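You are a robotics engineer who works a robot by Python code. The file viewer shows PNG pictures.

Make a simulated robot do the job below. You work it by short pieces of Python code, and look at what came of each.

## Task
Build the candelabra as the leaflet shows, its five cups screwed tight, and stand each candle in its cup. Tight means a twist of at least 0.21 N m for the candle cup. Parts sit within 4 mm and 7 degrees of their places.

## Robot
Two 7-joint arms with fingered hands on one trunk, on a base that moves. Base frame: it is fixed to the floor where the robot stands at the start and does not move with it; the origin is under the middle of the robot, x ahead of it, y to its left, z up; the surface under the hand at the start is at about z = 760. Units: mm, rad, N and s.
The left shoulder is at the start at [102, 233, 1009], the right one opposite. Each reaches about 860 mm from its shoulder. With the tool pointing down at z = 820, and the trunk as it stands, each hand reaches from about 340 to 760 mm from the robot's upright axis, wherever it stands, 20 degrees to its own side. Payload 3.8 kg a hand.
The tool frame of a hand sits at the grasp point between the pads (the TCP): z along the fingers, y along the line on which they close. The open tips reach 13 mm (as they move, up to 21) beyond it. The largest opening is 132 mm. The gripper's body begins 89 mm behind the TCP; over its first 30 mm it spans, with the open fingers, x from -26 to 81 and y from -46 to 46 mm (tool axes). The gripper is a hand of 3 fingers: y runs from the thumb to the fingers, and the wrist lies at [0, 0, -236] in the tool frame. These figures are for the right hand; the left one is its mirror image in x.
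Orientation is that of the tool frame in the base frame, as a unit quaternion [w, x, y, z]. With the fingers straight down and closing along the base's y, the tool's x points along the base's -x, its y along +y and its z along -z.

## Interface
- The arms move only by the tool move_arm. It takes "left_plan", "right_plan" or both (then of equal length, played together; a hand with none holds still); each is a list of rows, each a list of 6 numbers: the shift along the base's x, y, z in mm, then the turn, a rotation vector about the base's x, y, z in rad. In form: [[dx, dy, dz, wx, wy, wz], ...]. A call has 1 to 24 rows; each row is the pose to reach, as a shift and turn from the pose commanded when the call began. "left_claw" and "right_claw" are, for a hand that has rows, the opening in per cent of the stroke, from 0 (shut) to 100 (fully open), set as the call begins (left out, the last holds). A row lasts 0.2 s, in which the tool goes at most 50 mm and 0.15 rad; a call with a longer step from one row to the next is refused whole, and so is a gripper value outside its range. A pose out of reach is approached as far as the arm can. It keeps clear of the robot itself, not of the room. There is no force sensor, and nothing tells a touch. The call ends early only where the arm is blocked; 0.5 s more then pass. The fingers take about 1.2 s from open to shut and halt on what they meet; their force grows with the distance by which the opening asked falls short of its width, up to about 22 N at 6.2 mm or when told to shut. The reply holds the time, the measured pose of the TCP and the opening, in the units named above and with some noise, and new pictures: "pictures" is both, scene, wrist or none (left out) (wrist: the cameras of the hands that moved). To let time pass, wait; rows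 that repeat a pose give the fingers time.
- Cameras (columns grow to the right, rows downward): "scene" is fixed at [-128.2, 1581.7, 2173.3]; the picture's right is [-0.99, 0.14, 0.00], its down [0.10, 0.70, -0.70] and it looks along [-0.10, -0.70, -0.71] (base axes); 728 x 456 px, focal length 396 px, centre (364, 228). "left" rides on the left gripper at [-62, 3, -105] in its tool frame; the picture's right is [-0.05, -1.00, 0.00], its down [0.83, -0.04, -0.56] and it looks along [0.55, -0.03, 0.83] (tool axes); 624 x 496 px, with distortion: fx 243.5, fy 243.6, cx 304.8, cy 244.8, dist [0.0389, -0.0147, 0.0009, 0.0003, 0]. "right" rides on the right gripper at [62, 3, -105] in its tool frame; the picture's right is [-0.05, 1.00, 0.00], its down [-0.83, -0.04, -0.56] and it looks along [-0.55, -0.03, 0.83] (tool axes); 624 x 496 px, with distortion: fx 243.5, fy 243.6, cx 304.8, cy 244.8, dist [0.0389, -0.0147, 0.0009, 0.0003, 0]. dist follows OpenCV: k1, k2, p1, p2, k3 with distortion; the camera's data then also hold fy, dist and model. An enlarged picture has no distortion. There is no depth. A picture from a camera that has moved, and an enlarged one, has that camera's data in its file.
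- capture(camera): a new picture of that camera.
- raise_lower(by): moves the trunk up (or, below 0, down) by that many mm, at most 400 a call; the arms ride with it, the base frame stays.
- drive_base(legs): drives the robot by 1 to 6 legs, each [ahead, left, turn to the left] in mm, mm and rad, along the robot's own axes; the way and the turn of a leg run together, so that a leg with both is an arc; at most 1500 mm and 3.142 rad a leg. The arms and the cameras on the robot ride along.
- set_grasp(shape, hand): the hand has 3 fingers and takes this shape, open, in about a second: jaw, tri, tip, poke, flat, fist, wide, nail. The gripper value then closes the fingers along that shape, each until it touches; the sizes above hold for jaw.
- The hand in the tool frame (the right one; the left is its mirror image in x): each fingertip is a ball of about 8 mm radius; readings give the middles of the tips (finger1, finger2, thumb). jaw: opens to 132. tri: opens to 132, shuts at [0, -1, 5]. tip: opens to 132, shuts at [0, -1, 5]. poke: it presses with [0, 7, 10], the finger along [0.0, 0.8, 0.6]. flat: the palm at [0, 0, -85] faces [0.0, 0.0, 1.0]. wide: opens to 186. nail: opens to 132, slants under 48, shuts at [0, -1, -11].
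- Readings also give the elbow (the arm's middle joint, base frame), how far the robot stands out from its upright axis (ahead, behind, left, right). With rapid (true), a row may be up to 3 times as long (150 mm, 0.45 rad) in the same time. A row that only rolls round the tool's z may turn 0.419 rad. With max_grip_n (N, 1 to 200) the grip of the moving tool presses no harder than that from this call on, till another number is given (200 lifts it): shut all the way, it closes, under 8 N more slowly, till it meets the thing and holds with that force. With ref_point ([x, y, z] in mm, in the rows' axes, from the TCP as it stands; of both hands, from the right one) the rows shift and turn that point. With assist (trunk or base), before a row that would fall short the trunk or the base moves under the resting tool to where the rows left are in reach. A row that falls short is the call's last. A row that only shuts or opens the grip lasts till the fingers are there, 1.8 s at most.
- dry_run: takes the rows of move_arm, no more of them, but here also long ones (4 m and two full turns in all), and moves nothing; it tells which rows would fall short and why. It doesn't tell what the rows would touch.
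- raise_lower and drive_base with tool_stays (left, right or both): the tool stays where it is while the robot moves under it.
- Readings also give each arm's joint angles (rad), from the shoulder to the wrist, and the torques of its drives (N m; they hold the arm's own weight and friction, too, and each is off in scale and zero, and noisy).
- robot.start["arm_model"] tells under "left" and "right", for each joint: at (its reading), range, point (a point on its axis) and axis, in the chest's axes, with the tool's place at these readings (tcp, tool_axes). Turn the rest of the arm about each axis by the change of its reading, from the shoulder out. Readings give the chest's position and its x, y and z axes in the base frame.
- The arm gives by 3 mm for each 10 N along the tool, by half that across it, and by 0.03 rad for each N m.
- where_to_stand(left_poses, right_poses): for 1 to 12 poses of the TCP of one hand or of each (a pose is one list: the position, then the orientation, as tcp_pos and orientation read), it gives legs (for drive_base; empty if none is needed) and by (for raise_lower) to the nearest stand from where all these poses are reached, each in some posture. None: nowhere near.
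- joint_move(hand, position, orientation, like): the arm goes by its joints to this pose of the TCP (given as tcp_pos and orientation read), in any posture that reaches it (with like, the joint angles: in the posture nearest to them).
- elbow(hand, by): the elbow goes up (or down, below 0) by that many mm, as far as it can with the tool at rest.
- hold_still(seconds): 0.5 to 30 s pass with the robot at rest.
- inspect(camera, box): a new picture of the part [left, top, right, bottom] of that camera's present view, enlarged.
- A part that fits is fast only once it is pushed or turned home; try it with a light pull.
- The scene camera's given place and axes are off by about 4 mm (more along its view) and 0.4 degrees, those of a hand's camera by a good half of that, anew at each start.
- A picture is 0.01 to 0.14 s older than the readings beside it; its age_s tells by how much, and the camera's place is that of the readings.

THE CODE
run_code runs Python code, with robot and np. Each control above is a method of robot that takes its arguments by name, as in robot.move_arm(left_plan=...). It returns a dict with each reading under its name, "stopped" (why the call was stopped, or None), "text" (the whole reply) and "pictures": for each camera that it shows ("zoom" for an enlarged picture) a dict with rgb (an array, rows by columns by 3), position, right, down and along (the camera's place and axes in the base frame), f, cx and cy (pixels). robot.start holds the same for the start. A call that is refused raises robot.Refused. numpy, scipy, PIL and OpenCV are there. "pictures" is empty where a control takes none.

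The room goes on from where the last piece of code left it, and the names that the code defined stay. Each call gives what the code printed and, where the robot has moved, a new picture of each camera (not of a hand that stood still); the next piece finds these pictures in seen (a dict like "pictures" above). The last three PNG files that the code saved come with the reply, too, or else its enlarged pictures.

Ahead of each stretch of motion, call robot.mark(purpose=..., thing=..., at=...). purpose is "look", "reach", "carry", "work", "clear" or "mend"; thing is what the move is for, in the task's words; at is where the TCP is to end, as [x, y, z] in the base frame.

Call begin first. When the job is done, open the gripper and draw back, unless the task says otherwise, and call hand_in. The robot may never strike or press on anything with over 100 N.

Request:
begin()

```text
The code runs in /workdir/runs/start0.
time_s: 0.0
left_tcp_pos: [432.2, 238.4, 1010.2]
left_orientation: [0.0, -0.001, 1.0, 0.0]
left_width: 131.7
left_shape: jaw
left_fingertips: [[-11.6, 74.0, 4.5], [11.6, 73.2, 4.3], [-0.2, -75.2, 4.1]]
left_joint angles: [2.238, 1.429, -0.937, 1.906, -1.087, 2.011, -0.422]
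left_joint torques: [12.79, 1.94, 5.25, -3.05, -0.02, 0.07, -0.03]
left_elbow: [303.1, 468.4, 1106.7]
right_tcp_pos: [464.6, -141.2, 1069.3]
right_orientation: [0.001, 0.001, 1.0, 0.0]
right_width: 131.9
right_shape: jaw
right_fingertips: [[12.3, 74.1, 4.8], [-12.2, 74.5, 5.2], [-0.2, -74.9, 4.0]]
right_joint angles: [2.541, 1.114, -1.168, 1.597, 2.079, -2.011, -0.365]
right_joint torques: [13.64, 1.47, 4.65, -2.67, 0.12, 0.01, 0.0]
right_elbow: [346.8, -377.1, 1165.0]
trunk travel left (down, up): [-300.0, 182.0]
robot x, y, heading: [-0.5, -2.5, 0.004]
stands out: [521.0, 289.0, 540.0, 449.0]
chest position: [55.8, -0.2, 1002.5]
chest axes: [[0.8433, 0.0, -0.5375], [0.0, 1.0, 0.0], [0.5375, 0.0, 0.8433]]
at 0 s; pictures: scene, right, left
```

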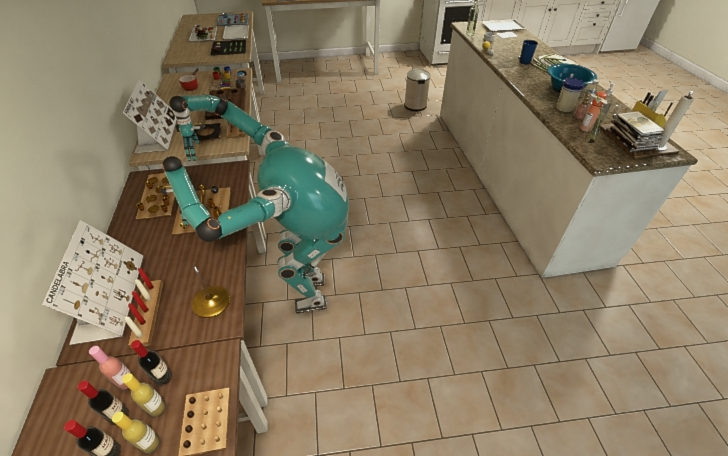

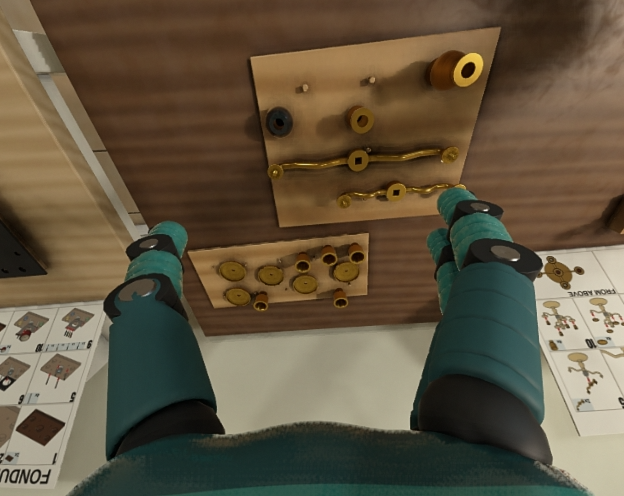

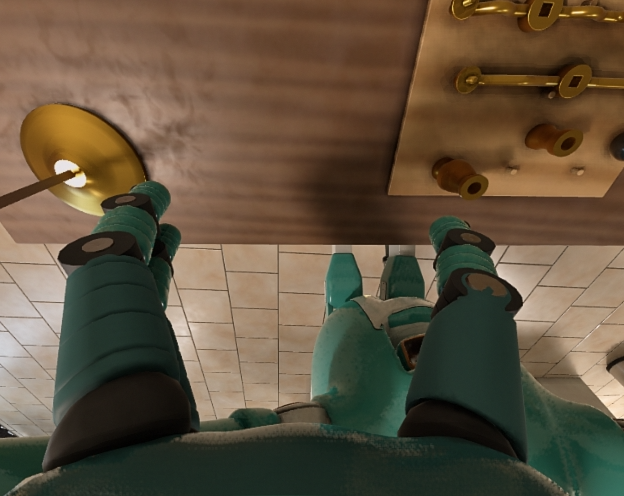

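```python
from PIL import Image
import cv2
print(robot.start.keys())
def save(p,name):
    Image.fromarray(p['rgb'] if isinstance(p,dict) else p).save(name)
r=robot.inspect(camera='scene',box=[35,210,175,350])
z=r['pictures']['zoom']; print({k:v for k,v in z.items() if k!='rgb'}, z['rgb'].shape)
save(z,'a.png')
r=robot.inspect(camera='scene',box=[120,150,260,250])
save(r['pictures']['zoom'],'b.png')
r=robot.inspect(camera='scene',box=[160,250,260,340])
save(r['pictures']['zoom'],'c.png')
print(robot.start['arm_model'])
```

```text
dict_keys(['stopped', 'text', 'time_s', 'left_tcp_pos', 'left_orientation', 'left_width', 'left_shape', 'left_fingertips', 'left_joint angles', 'left_joint torques', 'left_elbow', 'right_tcp_pos', 'right_orientation', 'right_width', 'right_shape', 'right_fingertips', 'right_joint angles', 'right_joint torques', 'right_elbow', 'trunk travel left (down, up)', 'robot x, y, heading', 'stands out', 'chest position', 'chest axes', 'pictures', 'arm_model'])
{'position': array([-128.2, 1581.7, 2173.3]), 'right': array([-0.9902,  0.1396,  0.    ]), 'down': array([ 0.0991,  0.7025, -0.7047]), 'along': array([-0.0984, -0.6978, -0.7095]), 'f': 1291.6, 'cx': 1185.6, 'cy': 58.6, 'age_s': 0.096} (456, 728, 3)
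{'left': {'at': [2.23699, 1.42908, -0.93742, 1.90642, -1.08682, 2.00992, -0.42307], 'range': [[-1.15192, 2.96706], [-0.40143, 2.56563], [-2.56563, 2.56563], [0.03491, 2.51327], [-2.86234, 2.86234], [-2.00713, 2.00713], [-3.00197, 3.00197]], 'point': [[20.0, 173.9, 0.0], [36.0, 233.2, 31.5], [68.5, 309.1, 81.8], [150.5, 468.7, 221.9], [170.0, 406.2, 297.1], [187.2, 239.2, 410.2], [216.8, 239.2, 363.8]], 'axis': [[0.0, -0.9553, -0.2955], [-0.618, -0.2323, 0.7511], [-0.3361, -0.7856, -0.5195], [0.9188, -0.1521, -0.3644], [-0.0849, 0.8251, -0.5586], [0.7689, 0.4109, 0.49], [-0.5375, 0.0003, 0.8433]], 'slides': [False, False, False, False, False, False, False], 'tcp': [314.2, 239.2, 210.9], 'tool_axes': [[-0.8433, -0.0004, -0.5375], [-0.0002, 1.0, -0.0004], [0.5375, -0.0003, -0.8433]]}, 'right': {'at': [2.5419, 1.11404, -1.16745, 1.59715, 2.07799, -2.0101, -0.36495], 'range': [[-1.15192, 2.96706], [-0.40143, 2.56563], [-2.56563, 2.56563], [0.03491, 2.51327], [-2.86234, 2.86234], [-2.00713, 2.00713], [-3.00197, 3.00197]], 'point': [[20.0, -173.9, 0.0], [31.5, -231.9, 35.6], [69.0, -282.9, 108.7], [158.0, -377.2, 295.8], [173.6, -311.6, 369.2], [182.3, -140.5, 476.9], [212.0, -140.5, 430.6]], 'axis': [[0.0, -0.9553, 0.2955], [0.8255, -0.1668, -0.5391], [0.3875, -0.527, 0.7564], [-0.9203, -0.1737, 0.3505], [0.0431, 0.8456, 0.5322], [0.7869, -0.3569, 0.5034], [0.5389, -0.0001, -0.8424]], 'slides': [False, False, False, False, False, False, False], 'tcp': [309.7, -140.6, 277.8], 'tool_axes': [[-0.8424, -0.0001, -0.5389], [0.0, 1.0, -0.0002], [0.5389, -0.0001, -0.8424]]}}
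at 0 s; pictures: a.png, b.png, c.png
```

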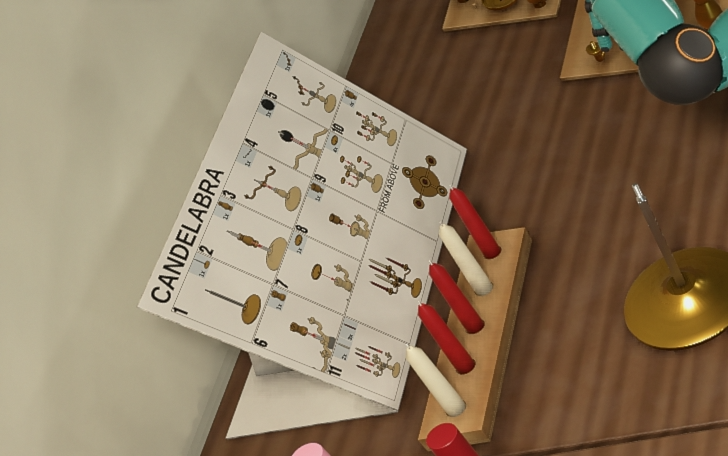

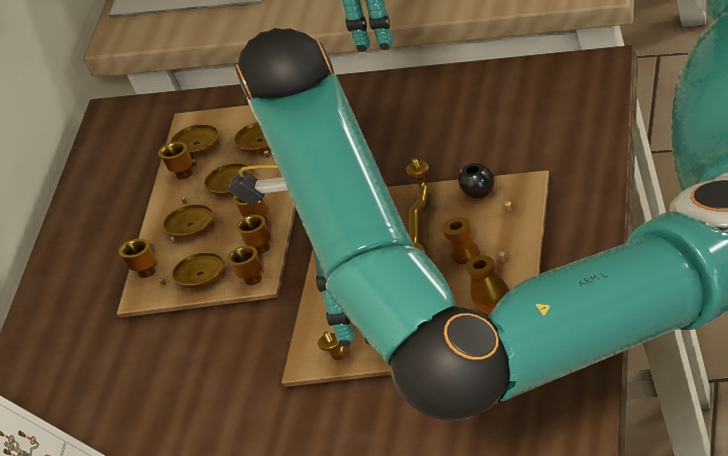

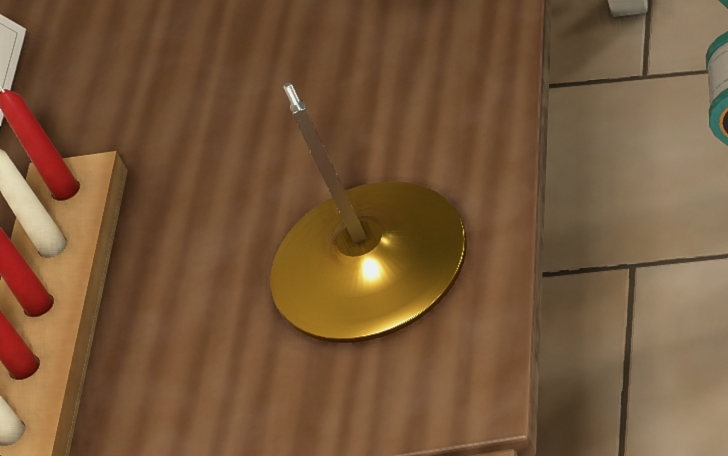

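```python
def unproj(p,u,v):
    d=p['along']+p['right']*(u-p['cx'])/p['f']+p['down']*(v-p['cy'])/p['f']
    return d/np.linalg.norm(d)
def proj(p,X):
    X=np.asarray(X,float)-p['position']
    zz=X@p['along']
    return np.stack([p['cx']+p['f']*(X@p['right'])/zz,p['cy']+p['f']*(X@p['down'])/zz],-1)
def onz(p,u,v,z):
    d=unproj(p,u,v); t=(z-p['position'][2])/d[2]
    return p['position']+t*d
z0=z
# corners in a.png
cor=np.array([[137,304],[262,32],[467,150],[398,411]],float)
dirs=[unproj(z0,*c) for c in cor]
W,H=1500,1050
tiles=[]
for box in ([40,215,160,290],[40,270,160,345],[40,240,160,315]):
    p=robot.inspect(camera='scene',box=box)['pictures']['zoom']; tiles.append(p)
acc=np.zeros((H,W,3));wt=np.zeros((H,W,1))
for p in tiles:
    src=np.array([proj(p,p['position']+d*1000) for d in dirs],np.float32)
    M=cv2.getPerspectiveTransform(src,np.float32([[0,0],[W,0],[W,H],[0,H]]))
    acc+=cv2.warpPerspective(p['rgb'].astype(np.float32),M,(W,H),flags=cv2.INTER_CUBIC)
    wt+=cv2.warpPerspective(np.ones(p['rgb'].shape[:2],np.float32),M,(W,H),flags=cv2.INTER_CUBIC)[...,None]
im=np.clip(acc/np.maximum(wt,1e-3),0,255).astype(np.uint8)
save(im,'a.png')
print(tiles[0]['f'])
```

```text
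2405.6
at 0 s; pictures: a.png
```

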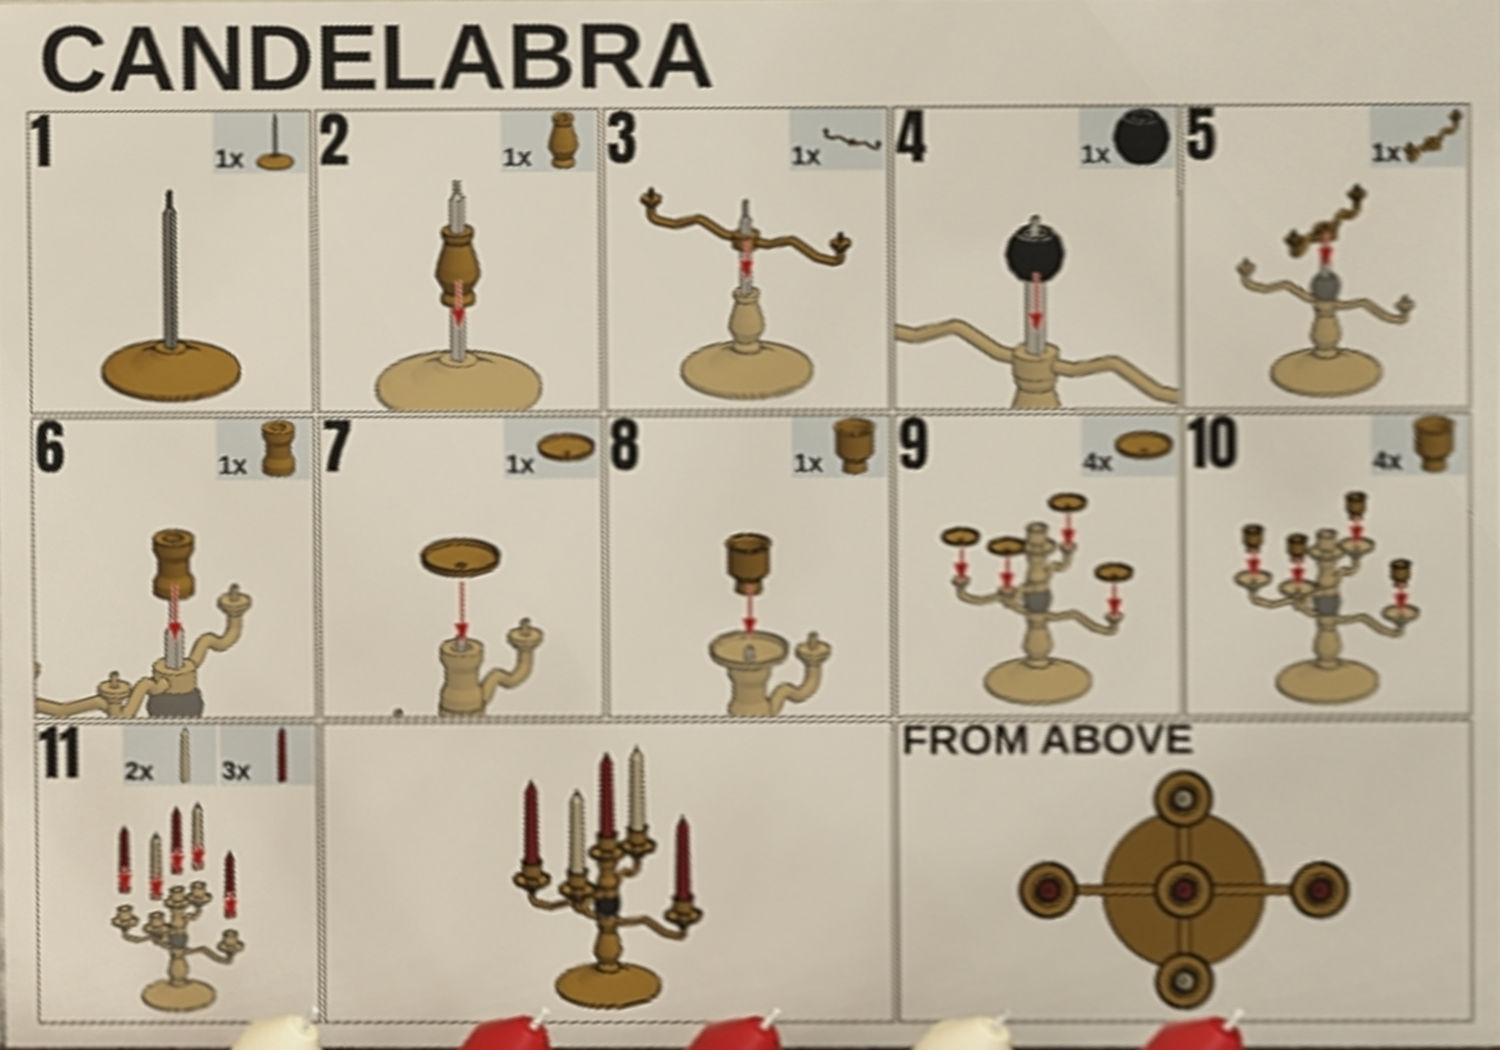

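```python
S0={}
for nm,cam,box in [('R1','right',[240,20,510,235]),('R2','right',[180,190,380,350]),('L1','left',[380,0,624,215])]:
    p=robot.inspect(camera=cam,box=box)['pictures']['zoom']; S0[nm]=p
    print(nm,{k:v for k,v in p.items() if k!='rgb'}, p['rgb'].shape)
    save(p,nm+'.png')
```

```text
R1 {'position': array([ 402.5, -138.4, 1174.9]), 'right': array([5.070e-02, 9.988e-01, 9.000e-04]), 'down': array([ 0.8293, -0.0426,  0.5571]), 'along': array([ 0.5563, -0.0275, -0.8304]), 'f': 571.8, 'cx': 151.7, 'cy': 518.4, 'age_s': 0.045} (497, 624, 3)
R2 {'position': array([ 402.5, -138.4, 1174.9]), 'right': array([5.070e-02, 9.988e-01, 9.000e-04]), 'down': array([ 0.8293, -0.0426,  0.5571]), 'along': array([ 0.5563, -0.0275, -0.8304]), 'f': 760.8, 'cx': 388.2, 'cy': 170.7, 'age_s': 0.045} (497, 624, 3)
L1 {'position': array([ 496. ,  242.2, 1114.3]), 'right': array([ 0.0513, -0.9987,  0.0014]), 'down': array([-0.8308, -0.042 ,  0.5551]), 'along': array([-0.5543, -0.0297, -0.8318]), 'f': 556.3, 'cx': -119.2, 'cy': 563.6, 'age_s': 0.021} (497, 624, 3)
at 0 s; pictures: R1.png, R2.png, L1.png
```

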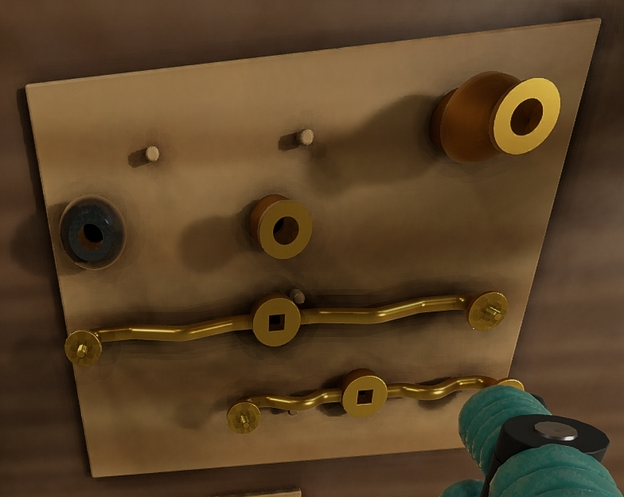

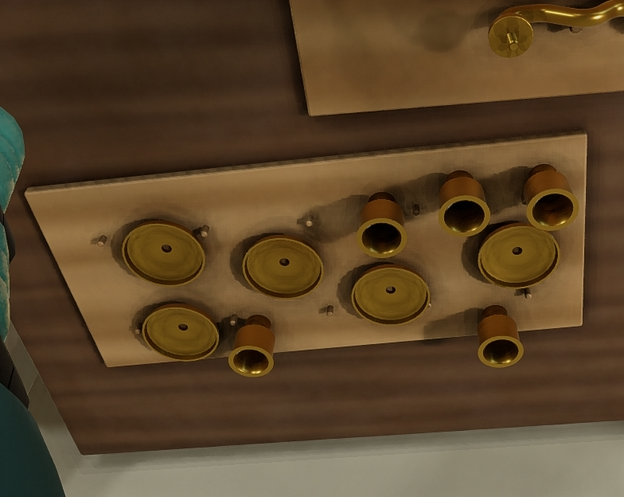

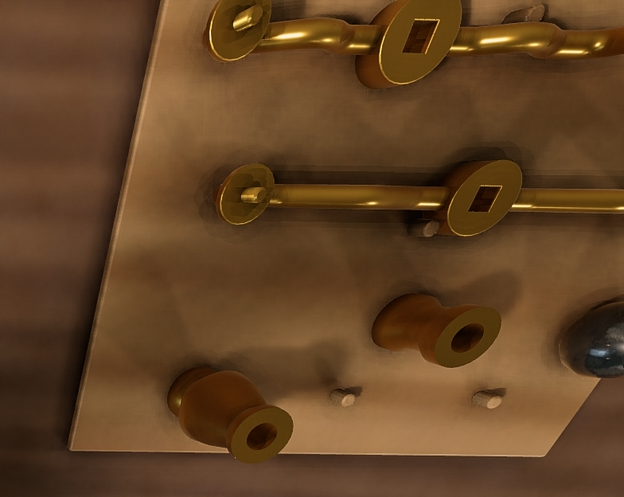

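```python
def zoom(cam,box,name=None):
    p=robot.inspect(camera=cam,box=[int(round(b)) for b in box])['pictures']['zoom']
    if name: save(p,name+'.png')
    return p
sc=robot.start['pictures']['scene']
for nm,uv in dict(base=(210,301),tblc1=(240,339),tblc2=(246,160),tblc3=(57,365),tblc4=(135,171),candle0=(151,288),candle4=(138,335)).items():
    print(nm,onz(sc,*uv,760).round())
S0['Lb']=zoom('left',[0,80,170,230],'Lb')
S0['Rv']=zoom('right',[400,30,504,113],'Rv')
S0['Lv']=zoom('left',[410,135,514,218],'Lv')
```

```text
base [384. 533. 760.]
tblc1 [244. 733. 760.]
tblc2 [ 302. -483.  760.]
tblc3 [914. 747. 760.]
tblc4 [ 939. -462.  760.]
candle0 [649. 428. 760.]
candle4 [646. 658. 760.]
at 0 s; pictures: Lb.png, Rv.png, Lv.png
```

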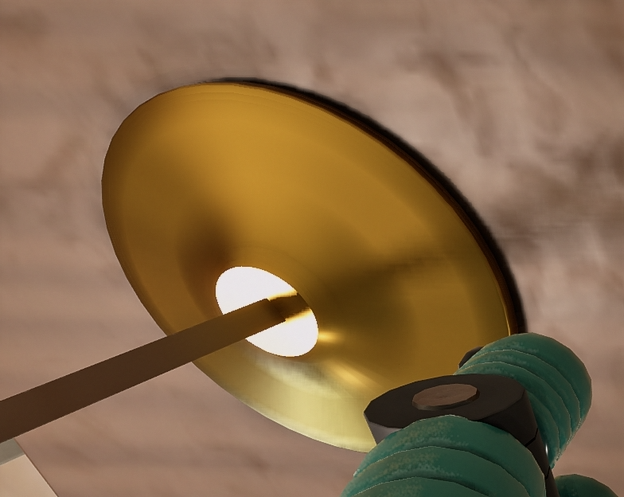

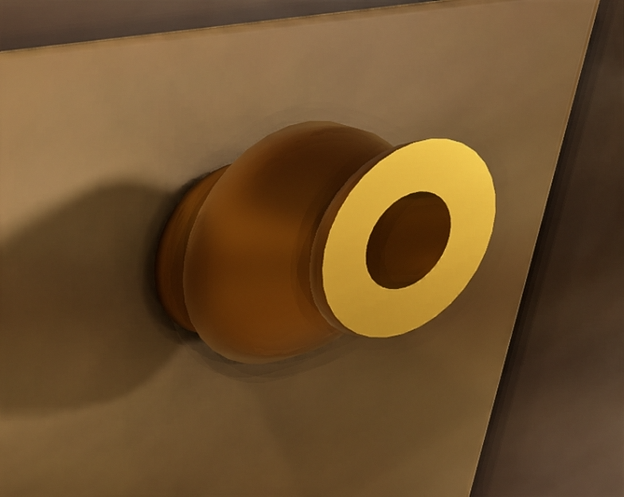

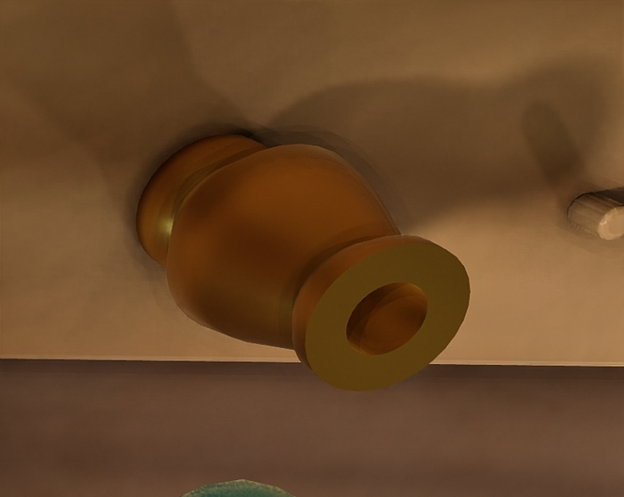

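```python
def tri(*obs):
    A=np.zeros((3,3));b=np.zeros(3);L=[]
    for p,u,v in obs:
        d=unproj(p,u,v);P=np.eye(3)-np.outer(d,d);A+=P;b+=P@p['position'];L.append((P,p['position']))
    X=np.linalg.solve(A,b)
    return X.round(1),[round(float(np.linalg.norm(P@(X-o))),1) for P,o in L]
R1,L1,R2=S0['R1'],S0['L1'],S0['R2']
print('vase top',tri((S0['Rv'],408.5,240),(S0['Lv'],387,318)))
print('spool top',tri((R1,285.5,230),(L1,467,338)))
print('long hub',tri((R1,277,322.5),(L1,486,198)))
print('short hub',tri((R1,365,397),(L1,421,36)))
print('long end',tri((R1,488,311),(L1,245,194)))
print('peg1',tri((R1,306.5,136),(L1,348,400)))
print('peg2',tri((R1,152,154),(L1,493,402)))
print('board corner',tri((R1,600,18),(L1,71,449)))
print('board corner2',tri((R1,27,85),(L1,545,456)))
print(robot.start['pictures']['left'].keys())
print({k:v for k,v in robot.start['pictures']['left'].items() if k!='rgb'})
S0['Sb']=zoom('scene',[160,255,281,331],'Sb')
S0['Sc']=zoom('scene',[90,265,211,341],'Sc')
S0['Sp']=zoom('scene',[125,160,246,236],'Sp')
```

```text
vase top (array([403.5,  41.5, 841.4]), [1.0, 1.0])
spool top (array([450.3, -63.7, 811.6]), [1.2, 1.2])
long hub (array([510.1, -59.3, 783.7]), [1.0, 1.0])
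short hub (array([566.1,   7.8, 783.5]), [1.0, 1.0])
long end (array([505.1,  70.5, 800.5]), [0.9, 0.9])
peg1 (array([406.5, -48.4, 777.2]), [1.1, 1.1])
peg2 (array([ 410.3, -138. ,  777.1]), [1.6, 1.6])
board corner (array([361.7, 108.3, 765.4]), [0.5, 0.5])
board corner2 (array([ 374.2, -207.4,  767.3]), [1.2, 1.2])
dict_keys(['position', 'right', 'down', 'along', 'f', 'cx', 'cy', 'fy', 'dist', 'model', 'age_s', 'rgb'])
{'position': array([ 496. ,  242.2, 1114.3]), 'right': array([ 0.0513, -0.9987,  0.0014]), 'down': array([-0.8308, -0.042 ,  0.5551]), 'along': array([-0.5543, -0.0297, -0.8318]), 'f': 243.5, 'cx': 304.8, 'cy': 244.8, 'fy': 243.6, 'dist': array([ 0.0389, -0.0147,  0.0009,  0.0003,  0.    ]), 'model': 'radial', 'age_s': 0.021}
at 0 s; pictures: Sb.png, Sc.png, Sp.png
```

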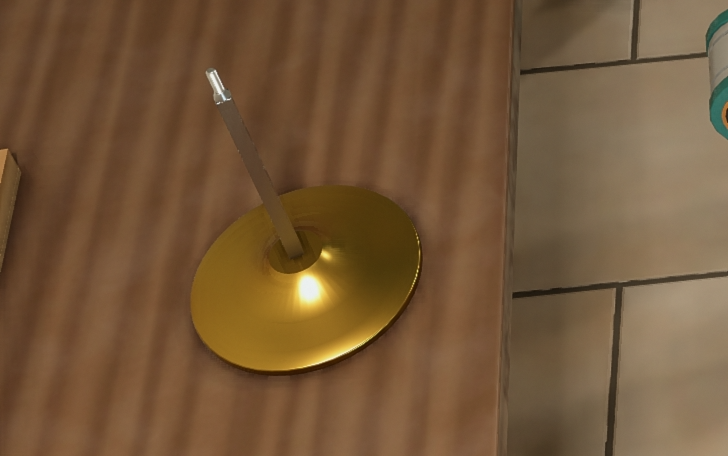

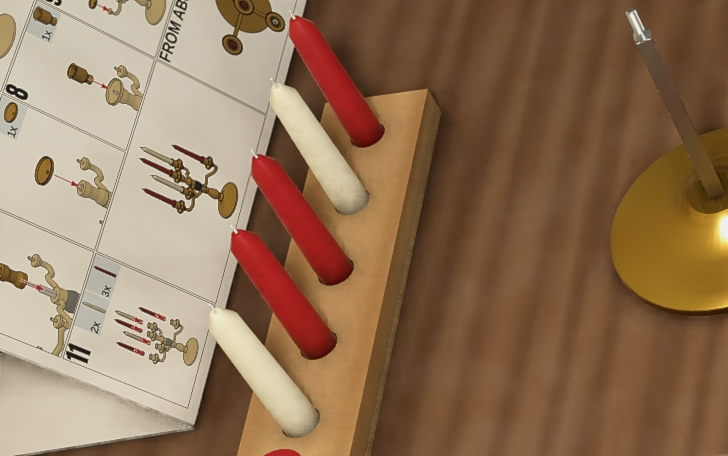

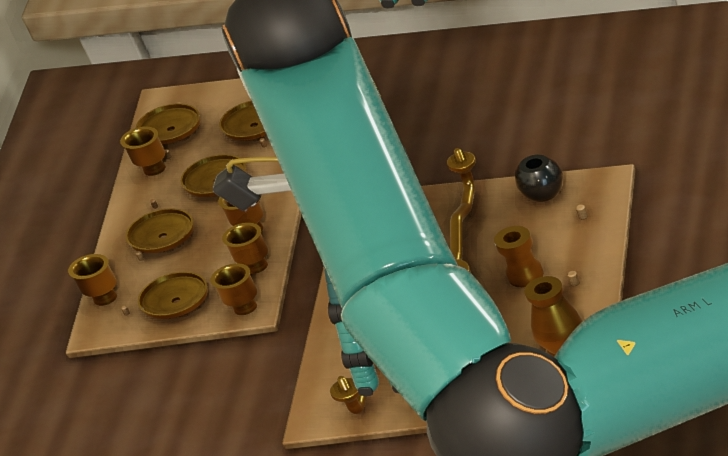

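```python
Sb,Sc,Sp,Lb=S0['Sb'],S0['Sc'],S0['Sp'],S0['Lb']
print('rod foot',tri((Sb,295,251),(Lb,267,311)))
def heightOn(p,u,v,xy):
    d=unproj(p,u,v);o=p['position']
    t=((np.array(xy)-o[:2])@d[:2])/(d[:2]@d[:2])
    X=o+t*d
    return X.round(1)
f=tri((Sb,295,251),(Lb,267,311))[0]
fs=onz(Sb,295,251,f[2]); print(fs, onz(Lb,267,311,f[2]))
print('stud tip',heightOn(Sb,211,70,fs[:2]),'shoulder',heightOn(Sb,222,96,fs[:2]))
def circfit(P):
    P=np.asarray(P)[:,:2];A=np.c_[2*P,np.ones(len(P))];s=np.linalg.lstsq(A,(P**2).sum(1),rcond=None)[0]
    r=np.sqrt(s[2]+s[0]**2+s[1]**2);return s[:2].round(1),round(r,1),np.abs(np.linalg.norm(P-s[:2],axis=1)-r).max().round(1)
for zz in (762,765,768):
    print(zz,circfit([onz(Lb,u,v,zz) for u,v in [(102,190),(130,112),(200,83),(300,100),(400,158),(480,250),(510,330),(140,300),(240,405),(350,449)]]),
      circfit([onz(Sb,u,v,zz) for u,v in [(191,305),(215,242),(270,198),(340,186),(400,205),(421,255),(400,310),(340,358),(270,371),(210,350)]]))
print('vase top scene',tri((Sp,545,288),(S0['Rv'],408.5,240),(S0['Lv'],387,318)), onz(Sp,545,288,841.4))
print('spool scene', onz(Sp,513,237,811.6))
print('ball',tri((Sp,535,162),(R1,91,232)))
for nm,(u,v),(U,V) in [('cupA',(549,210),(231,276)),('cupB',(464,216),(243,235)),('cupD',(501,352),(90,267)),('cupE',(251,362),(140,138))]:
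    print(nm,tri((R2,u,v),(Sp,U,V)))
for nm,(u,v),(U,V) in [('pan1',(517,251),(175,299)),('pan2',(390,290),(162,236)),('pan5',(183,327),(171,125))]:
    print(nm,tri((R2,u,v),(Sp,U,V)))
print('b2 corners',[onz(R2,u,v,766).round() for u,v in [(25,190),(587,134),(582,325),(107,366)]])
for (u,v),(U,V) in [((365,132),(295,17)),((351,199),(277,85)),((335,270),(256,156)),((318,344),(236,231)),((300,421),(215,310))]:
    X=onz(Sc,u,v,785); print(X.round(),heightOn(Sc,U,V,X[:2]))
```

```text
rod foot (array([378.7, 538. , 796. ]), [0.5, 0.5])
[378.22765444 537.87642944 796.        ] [379.13350992 538.19648162 796.        ]
stud tip [377.1 537.3 993.4] shoulder [377.8 537.7 967.5]
762 (array([375.8, 544.6]), np.float64(78.3), np.float64(1.7)) (array([379.8, 534.3]), np.float64(78.8), np.float64(1.5))
765 (array([376.8, 542.1]), np.float64(77.7), np.float64(1.7)) (array([378.7, 536.5]), np.float64(78.7), np.float64(1.5))
768 (array([377.9, 539.5]), np.float64(77.0), np.float64(1.7)) (array([377.7, 538.7]), np.float64(78.5), np.float64(1.5))
vase top scene (array([401.5,  39. , 844.4]), [5.8, 3.0, 4.1]) [399.47766361  29.45719751 841.4       ]
spool scene [446.78807891 -76.66150724 811.6       ]
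ball (array([ 443.2, -175.7,  813.9]), [3.5, 3.5])
cupA (array([677.7, -56.5, 813.1]), [0.1, 0.1])
cupB (array([ 677.3, -107.1,  815.8]), [0.2, 0.2])
cupD (array([796.9, -81.5, 815.1]), [1.2, 1.2])
cupE (array([ 793.1, -251.4,  819.9]), [1.5, 1.5])
pan1 (array([736.2, -68.6, 782.2]), [1.2, 1.2])
pan2 (array([ 766.2, -155.4,  782.8]), [1.1, 1.1])
pan5 (array([ 786.5, -302.9,  792.7]), [2.6, 2.6])
b2 corners [array([ 679., -391.,  766.]), array([655., -26., 766.]), array([823., -14., 766.]), array([ 849., -381.,  766.])]
[637. 442. 785.] [636.  441.3 913.7]
[633. 501. 785.] [632.7 500.4 914.2]
[630. 560. 785.] [630.1 559.8 916. ]
[627. 619. 785.] [627.  618.1 916.3]
[625. 676. 785.] [624.3 675.9 915.9]
at 0 s; pictures: none, as the robot has not moved
```

```python
from scipy.spatial.transform import Rotation as Rot
def q2R(q): return Rot.from_quat([q[1],q[2],q[3],q[0]]).as_matrix()
def R2q(R):
    q=Rot.from_matrix(R).as_quat(); return [float(q[3]),float(q[0]),float(q[1]),float(q[2])]
Rdown=np.diag([-1.,1,-1])
def Rz(a): return Rot.from_rotvec([0,0,a]).as_matrix()
def Ry(a): return Rot.from_rotvec([0,a,0]).as_matrix()
def Rx(a): return Rot.from_rotvec([a,0,0]).as_matrix()
qd=[0,0,1,0]
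for poses in ([[790,-305,775]+qd],[[795,-80,800]+qd],[[790,-305,775]+qd,[795,-80,800]+qd,[580,215,940]+qd,[450,215,1030]+qd]):
    r=robot.where_to_stand(right_poses=poses); print(r['text'])
r=robot.dry_run(right_plan=[[325,-164,-294,0,0,0]]); print(r['text'])
r=robot.dry_run(right_plan=[[0,400,-40,0,0,0]]); print(r['text'])
S0['Rp']=zoom('right',[265,235,369,318],'Rp')
S0['Rq']=zoom('right',[195,240,299,323],'Rq')
S0['Sr']=zoom('scene',[235,130,356,330],'Sr')
```

```text
legs: [[225.0, -75.0, 0.0]]
by: 100.0
legs: [[225.0, 150.0, 0.0]]
by: 100.0
legs: [[225.0, 75.0, 0.0], [0.0, 0.0, 0.262]]
by: 100.0
right hand would fall short: row 1 (row 1: the arm is stretched; short by 99.0 mm and 0.0 rad; no clear posture reaches the last pose from here; it does with the base 100.0 mm ahead and 0.0 to the left and the trunk moved by -150.0; it does with the tool turned by [0.0, -0.524, 0.0] rad about the base axes; with assist the robot looks for a place from which the rows are in reach)
right fingertips at the last pose, as now bent (base frame): [[779.0, -231.0, 771.0], [803.0, -231.0, 771.0], [791.0, -380.0, 772.0]]
right hand would fall short: row 1 (row 1: the arm would meet the other arm; short by 92.0 mm and 0.0 rad; no clear posture reaches the last pose from here; it does with the base 0.0 mm ahead and 100.0 to the left and the trunk moved by 150.0; it does with the tool turned by [0.524, 0.0, 0.0] rad about the base axes; with assist the robot looks for a place from which the rows are in reach)
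right fingertips at the last pose, as now bent (base frame): [[454.0, 333.0, 1025.0], [478.0, 333.0, 1025.0], [466.0, 184.0, 1026.0]]
at 0 s; pictures: scene, Rp.png, Rq.png, Sr.png
```

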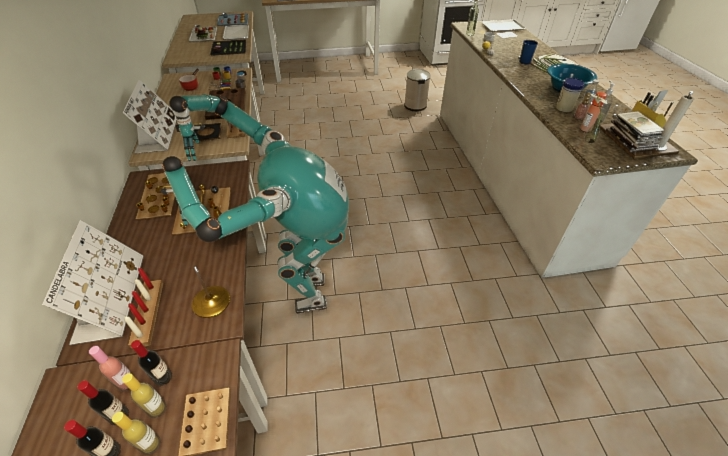

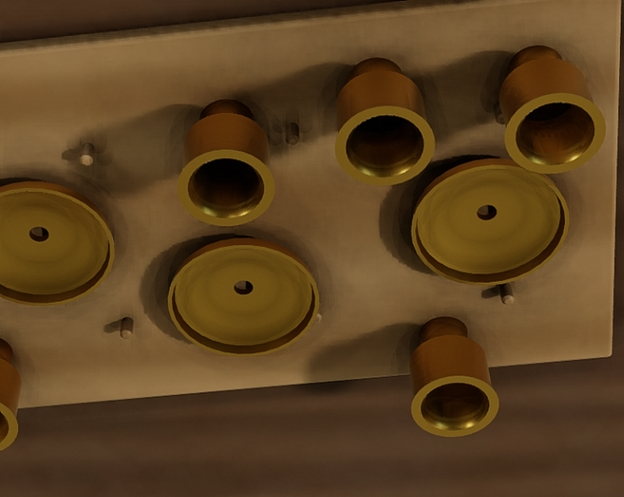

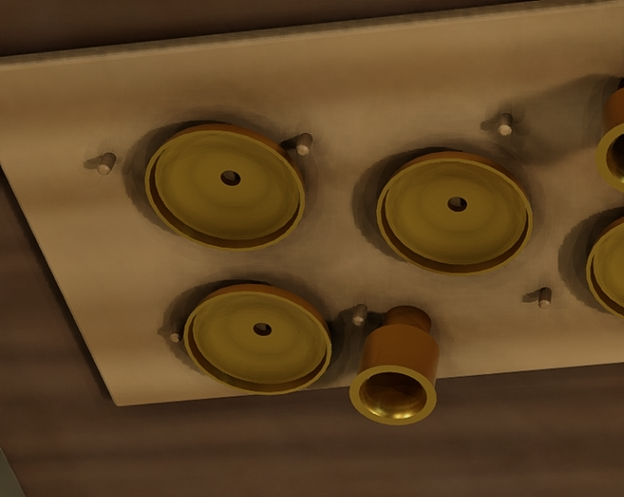

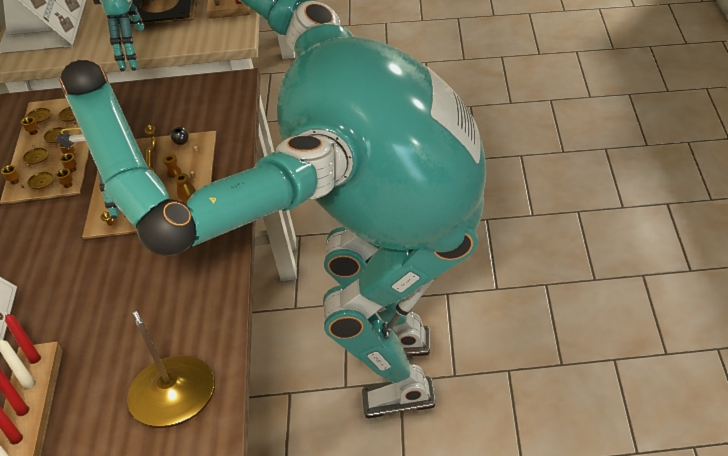

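```python
for x in (600,650,700,750,800,850,900,950,1000):
    r=robot.where_to_stand(right_poses=[[x,-233,775]+qd]); print(x,r['text'].replace('\n',' | '))
for x in (600,700,800,900):
    r=robot.where_to_stand(right_poses=[[x,-233,1050]+qd]); print('hi',x,r['text'].replace('\n',' | '))
Sr=S0['Sr']
def ony(p,u,v,y):
    d=unproj(p,u,v); t=(y-p['position'][1])/d[1]
    return p['position']+t*d
for nm,uv,y in [('hip',(455,245),190),('knee',(345,328),170),('toe',(365,415),170),('shoulder',(303,145),233),('belly',(345,222),100)]:
    print(nm,ony(Sr,*uv,y).round())
print('table edge',[onz(Sr,u,v,760).round() for u,v in [(257,70),(252,250),(247,450)]])
Ls=robot.start['pictures']['left']
def und(p,u,v):
    if 'dist' in p:
        K=np.array([[p['f'],0,p['cx']],[0,p['fy'],p['cy']],[0,0,1]])
        x,y=cv2.undistortPoints(np.array([[[u,v]]],float),K,np.array(p['dist']))[0,0]
        return x*p['f']+p['cx'],y*p['f']+p['cy']
    return u,v
print([onz(Ls,*und(Ls,u,v),760).round() for u,v in [(20,243),(300,244),(600,246)]])
```

```text
600 legs: [] | by: 0.0
650 legs: [[75.0, 0.0, 0.0]] | by: 0.0
700 legs: [[75.0, 0.0, 0.0], [0.0, 0.0, 0.262]] | by: 0.0
750 legs: [[225.0, 0.0, 0.0]] | by: 100.0
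800 legs: [[150.0, -75.0, 0.0], [0.0, 0.0, 0.524]] | by: 0.0
850 legs: [[150.0, -75.0, 0.0], [0.0, 0.0, 0.524]] | by: 0.0
900 legs: [[225.0, -75.0, 0.0], [0.0, 0.0, 0.524]] | by: 100.0
950 legs: [[225.0, -75.0, 0.0], [0.0, 0.0, 0.524]] | by: 100.0
1000 legs: None | by: None
hi 600 legs: [[75.0, 0.0, 0.0]] | by: 100.0
hi 700 legs: [[150.0, 0.0, 0.0]] | by: 100.0
hi 800 legs: [[225.0, 0.0, 0.0], [0.0, 0.0, 0.262]] | by: 100.0
hi 900 legs: [[225.0, -75.0, 0.0], [0.0, 0.0, 0.524]] | by: 100.0
hip [-178.  190.  711.]
knee [102. 170. 438.]
toe [100. 170.  57.]
shoulder [  95.  233. 1070.]
belly [ 62. 100. 727.]
table edge [array([ 286., -473.,  760.]), array([256., 191., 760.]), array([232., 682., 760.])]
[array([240., 712., 760.]), array([261., 238., 760.]), array([ 284., -275.,  760.])]
at 0 s; pictures: scene
```

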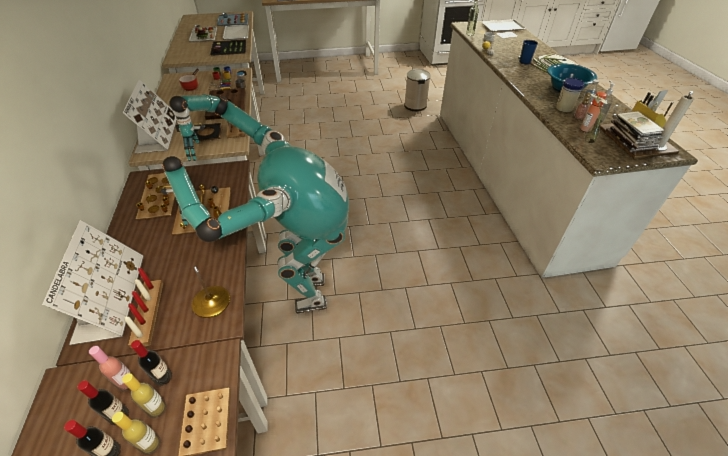

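```python
from scipy.optimize import least_squares
AM=robot.start['arm_model']
def rodr(a,t):
    K=np.array([[0,-a[2],a[1]],[a[2],0,-a[0]],[-a[1],a[0],0]]);return np.eye(3)+np.sin(t)*K+(1-np.cos(t))*K@K
def fk(h,q,cp,cR,pts=False):
    m=AM[h];R=np.eye(3);t=np.zeros(3);P=[]
    for i in range(7):
        a=np.array(m['axis'][i]);a/=np.linalg.norm(a);p=np.array(m['point'][i])
        P.append(cp+cR@(R@p+t))
        Ri=rodr(a,q[i]-m['at'][i]);ti=p-Ri@p
        t=R@ti+t;R=R@Ri
    T=cp+cR@(R@np.array(m['tcp'])+t);Rt=cR@R@np.array(m['tool_axes']).T
    return (T,Rt,P) if pts else (T,Rt)
st=robot.start
cp0=np.array(st['chest position']);cR0=np.array(st['chest axes']).T
for h in('left','right'):
    T,Rt,P=fk(h,st[h+'_joint angles'],cp0,cR0,True);print(T.round(1),Rt.round(3).tolist(),np.round(P).tolist())
def ik(h,T,R,cp,cR,q0,w=1.0):
    lo,hi=np.array(AM[h]['range']).T
    q0=np.clip(q0,lo+1e-3,hi-1e-3)
    def f(q):
        t,r=fk(h,q,cp,cR)
        mid=(lo+hi)/2;u=(q-mid)/((hi-lo)/2)
        return np.r_[(t-T),200*Rot.from_matrix(r@R.T).as_rotvec(),0.3*w*(q-q0),0.6*u[:6]**7]
    s=least_squares(f,q0,bounds=(lo,hi),max_nfev=60)
    e=s.fun;return s.x,np.linalg.norm(e[:3]),np.linalg.norm(e[3:6])/200
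def chk(h,T,R,stand=(0,0,0),dz=0,q0=None):
    cp=Rz(stand[2])@cp0+[stand[0],stand[1],dz];cR=Rz(stand[2])@cR0
    q,e,a=ik(h,np.array(T,float),R,cp,cR,np.array(st[h+'_joint angles'] if q0 is None else q0))
    el=fk(h,q,cp,cR,True)[2][3]
    return f"{h} {np.round(T)} q={q.round(2)} e={e:.1f} {a:.3f} elbow {el.round()}"
stand=(140,70,0)
for T in [(790,-305,775),(797,-81,800),(677,-56,800),(540,240,1030),(448,332,940),(632,148,940),(604,304,990),(476,176,990),(403,41,800),(443,-176,790),(450,-64,800),(510,-59,780)]:
    print(chk('right',T,Rdown,stand))
for T in [(637,442,880),(625,676,880),(540,240,1140),(448,332,1060),(632,148,1060),(604,304,1100),(476,176,1100)]:
    print(chk('left',T,Rdown,stand))
```

```text
[ 434.1  239.1 1012. ] [[-1.0, -0.001, 0.001], [-0.001, 1.0, 0.0], [-0.001, 0.0, -1.0]] [[73.0, 174.0, 992.0], [103.0, 233.0, 1010.0], [158.0, 309.0, 1035.0], [302.0, 468.0, 1109.0], [359.0, 406.0, 1162.0], [434.0, 239.0, 1248.0], [434.0, 239.0, 1193.0]]
[ 466.1 -141.1 1069.8] [[-1.0, -0.0, -0.001], [-0.0, 1.0, -0.001], [0.001, -0.001, -1.0]] [[73.0, -174.0, 992.0], [102.0, -232.0, 1016.0], [172.0, -283.0, 1057.0], [348.0, -377.0, 1167.0], [401.0, -312.0, 1220.0], [466.0, -141.0, 1306.0], [466.0, -141.0, 1251.0]]
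right [ 790 -305  775] q=[ 1.98  1.21 -1.42  1.06  1.72 -1.49 -1.28] e=0.0 0.000 elbow [ 497. -363. 1030.]
right [797 -81 800] q=[ 2.16  0.85 -1.48  1.09  1.74 -1.52 -0.86] e=0.0 0.000 elbow [ 552. -252. 1046.]
right [677 -56 800] q=[ 2.14  1.06 -1.44  1.73  1.72 -1.49 -0.43] e=0.0 0.000 elbow [ 526. -313. 1057.]
right [ 540  240 1030] q=[ 2.73  0.29 -1.29  1.1   2.08 -1.79 -0.08] e=0.0 0.000 elbow [ 490.  -44. 1187.]
right [448 332 940] q=[ 2.66 -0.01 -1.23  1.11  1.95 -1.67  0.16] e=0.0 0.000 elbow [ 468.   36. 1135.]
right [632 148 940] q=[ 2.52  0.55 -1.41  1.33  1.97 -1.65 -0.23] e=0.0 0.000 elbow [ 538. -134. 1142.]
right [604 304 990] q=[ 2.73 -0.18 -1.25  0.19  1.83 -1.88 -0.56] e=1.7 0.009 elbow [ 428.   79. 1127.]
right [476 176 990] q=[ 2.63  0.51 -1.22  1.66  2.1  -1.68  0.23] e=0.0 0.000 elbow [ 518. -116. 1178.]
right [403  41 800] q=[ 2.2   0.73 -1.31  2.47  1.7  -1.49  0.65] e=0.0 0.000 elbow [ 560. -213. 1056.]
right [ 443 -176  790] q=[ 1.05  1.24 -0.16  2.51  1.73 -2.01 -0.18] e=15.3 0.089 elbow [ 391. -438.  900.]
right [450 -64 800] q=[ 1.56  0.92 -0.67  2.51  1.68 -2.01  0.3 ] e=5.1 0.029 elbow [ 509. -326.  910.]
right [510 -59 780] q=[ 2.06  1.2  -1.36  2.38  1.64 -1.46  0.07] e=0.0 0.000 elbow [ 501. -356. 1048.]
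left [637 442 880] q=[ 2.04  1.69 -1.26  1.8  -1.32  1.66 -0.96] e=0.0 0.000 elbow [ 378.  588. 1082.]
left [625 676 880] q=[ 1.92  1.83 -1.3   1.2  -1.35  1.67 -1.72] e=0.0 0.000 elbow [ 337.  605. 1081.]
left [ 540  240 1140] q=[ 2.95  1.24 -1.5   1.62 -0.8   2.01 -0.41] e=0.0 0.000 elbow [ 416.  471. 1232.]
left [ 448  332 1060] q=[ 2.74  1.69 -1.22  2.15 -0.72  2.01 -0.3 ] e=0.0 0.000 elbow [ 352.  575. 1150.]
left [ 632  148 1060] q=[ 2.7   0.96 -1.45  1.45 -1.01  1.85 -0.43] e=0.0 0.000 elbow [ 491.  394. 1200.]
left [ 604  304 1100] q=[ 2.81  1.34 -1.54  1.56 -0.98  2.   -0.66] e=0.0 0.000 elbow [ 423.  498. 1198.]
left [ 476  176 1100] q=[ 2.77  1.14 -1.18  1.88 -0.75  1.92 -0.02] e=0.0 0.000 elbow [ 452.  448. 1215.]
at 0 s; pictures: none, as the robot has not moved
```

```python
S0['Lf']=zoom('left',[40,150,100,198],'Lf')
p=zoom('scene',[180,258,226,304]);S0['St']=p;save(p,'St.png');print(p['f'])
p=zoom('left',[0,160,104,243],'Lr');S0['Lr']=p
```

```text
3930.8
at 0 s; pictures: Lf.png, St.png, Lr.png
```

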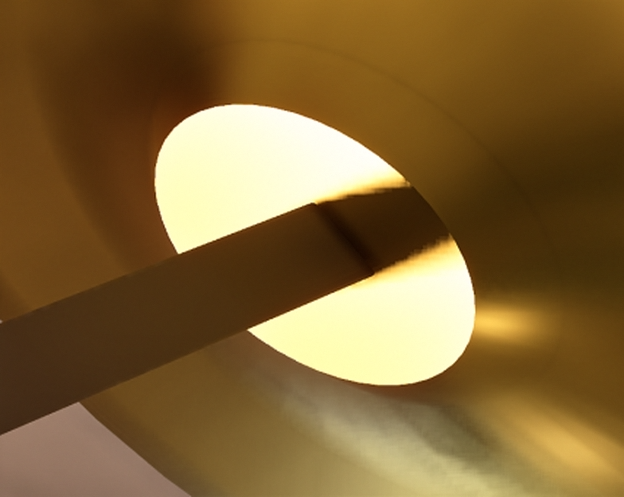

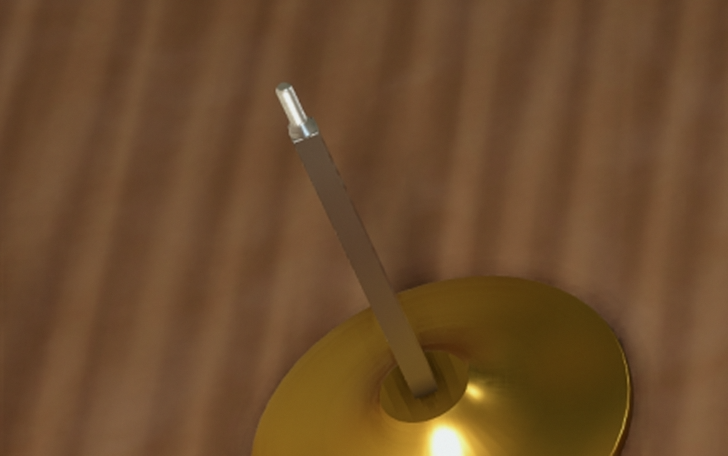

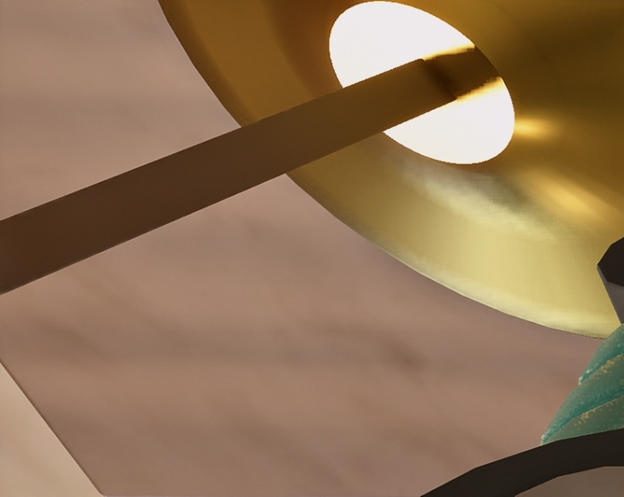

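```python
Lf=S0['Lf']
for zz in (788,792,796):
    a=onz(Lf,313,204,zz);b=onz(Lf,373,274,zz)
    print(zz,a.round(1),b.round(1),np.linalg.norm(a-b).round(2),np.degrees(np.arctan2(*(a-b)[1::-1])).round(1),
      circfit([onz(Lf,u,v,zz) for u,v in [(155,180),(180,125),(240,104),(320,124),(400,178),(455,240),(475,310),(450,365),(390,385),(310,367),(250,332),(178,250)]]))
St=S0['St']
a=onz(St,294,143,967);b=onz(St,321,135,967);print(a,b,np.linalg.norm(a-b),np.degrees(np.arctan2(*(a-b)[1::-1])))
a=onz(St,413,396,795);b=onz(St,437,388,795);print(a,b,np.linalg.norm(a-b),np.degrees(np.arctan2(*(a-b)[1::-1])))
# sizes in part tops
Rv=S0['Rv']
print('vase top',circfit([onz(Rv,u,v,841.4) for u,v in [(323,265),(345,190),(400,147),(445,139),(485,160),(495,205),(475,270),(420,325),(375,337),(335,312)]]),
 circfit([onz(Rv,u,v,841.4) for u,v in [(366,255),(380,215),(420,192),(445,203),(450,228),(432,270),(392,289),(371,277)]]))
S0['Rh']=zoom('right',[320,125,424,208],'Rh')
S0['Lh']=zoom('left',[520,0,624,104],'Lh')
S0['Rb']=zoom('right',[240,100,344,183],'Rb')
```

```text
788 [381.4 543.5 788. ] [372.6 540.1 788. ] 9.52 21.4 (array([375.5, 545.7]), np.float64(18.1), np.float64(0.4))
792 [382.8 539.8 792. ] [374.1 536.4 792. ] 9.4 21.4 (array([377., 542.]), np.float64(17.9), np.float64(0.4))
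796 [384.3 536.2 796. ] [375.6 532.8 796. ] 9.29 21.4 (array([378.4, 538.3]), np.float64(17.6), np.float64(0.4))
[380.32986929 543.99097524 967.        ] [370.52244954 541.37823618 967.        ] 10.149477204743368 14.917383231905509
[382.22274672 542.25423184 795.        ] [372.75725476 539.50715576 795.        ] 9.856062343944007 16.183791132987206
vase top (array([404.3,  40.9]), np.float64(15.0), np.float64(0.7)) (array([404.6,  41.1]), np.float64(7.4), np.float64(0.2))
at 0 s; pictures: Rh.png, Lh.png, Rb.png
```

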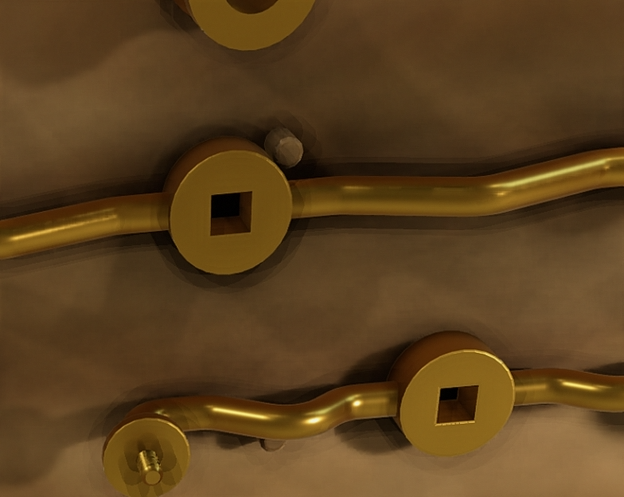

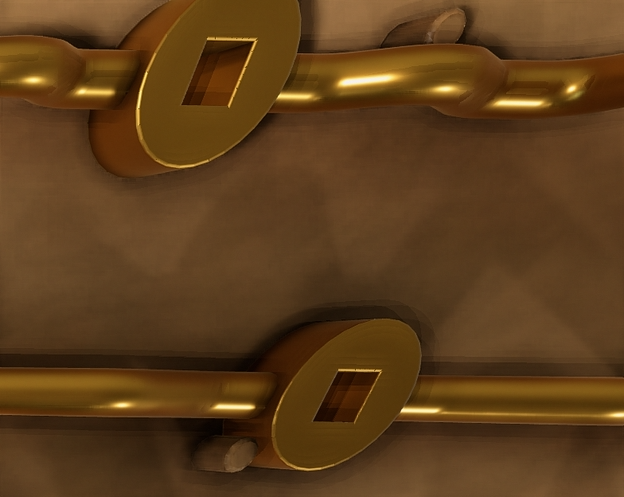

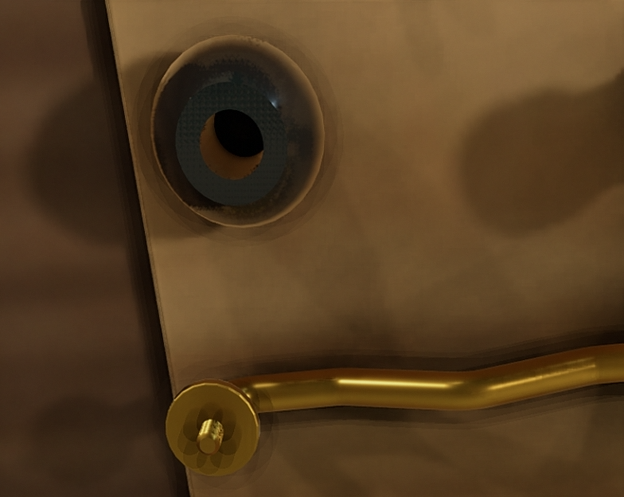

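```python
from scipy.spatial.transform import Slerp
LAST={'r':robot.start}
def rd(n=4,cam='left'):
    rs=[robot.inspect(camera=cam,box=[0,0,60,48]) for i in range(n)]
    return rs
r=robot.capture(camera='left');print(r.keys())
for i in range(6):
    r=robot.capture(camera='left');p=r['pictures']['left'];print(r.get('time_s'),r.get('left_tcp_pos'),r.get('left_orientation'),r.get('left_joint torques'),p['position'],p['along'])
```

```text
dict_keys(['stopped', 'text', 'taken', 'pictures'])
None None None None [ 496.   242.2 1114.3] [-0.5543 -0.0297 -0.8318]
None None None None [ 496.   242.2 1114.3] [-0.5543 -0.0297 -0.8318]
None None None None [ 496.   242.2 1114.3] [-0.5543 -0.0297 -0.8318]
None None None None [ 496.   242.2 1114.3] [-0.5543 -0.0297 -0.8318]
None None None None [ 496.   242.2 1114.3] [-0.5543 -0.0297 -0.8318]
None None None None [ 496.   242.2 1114.3] [-0.5543 -0.0297 -0.8318]
at 0 s; pictures: none, as the robot has not moved
```

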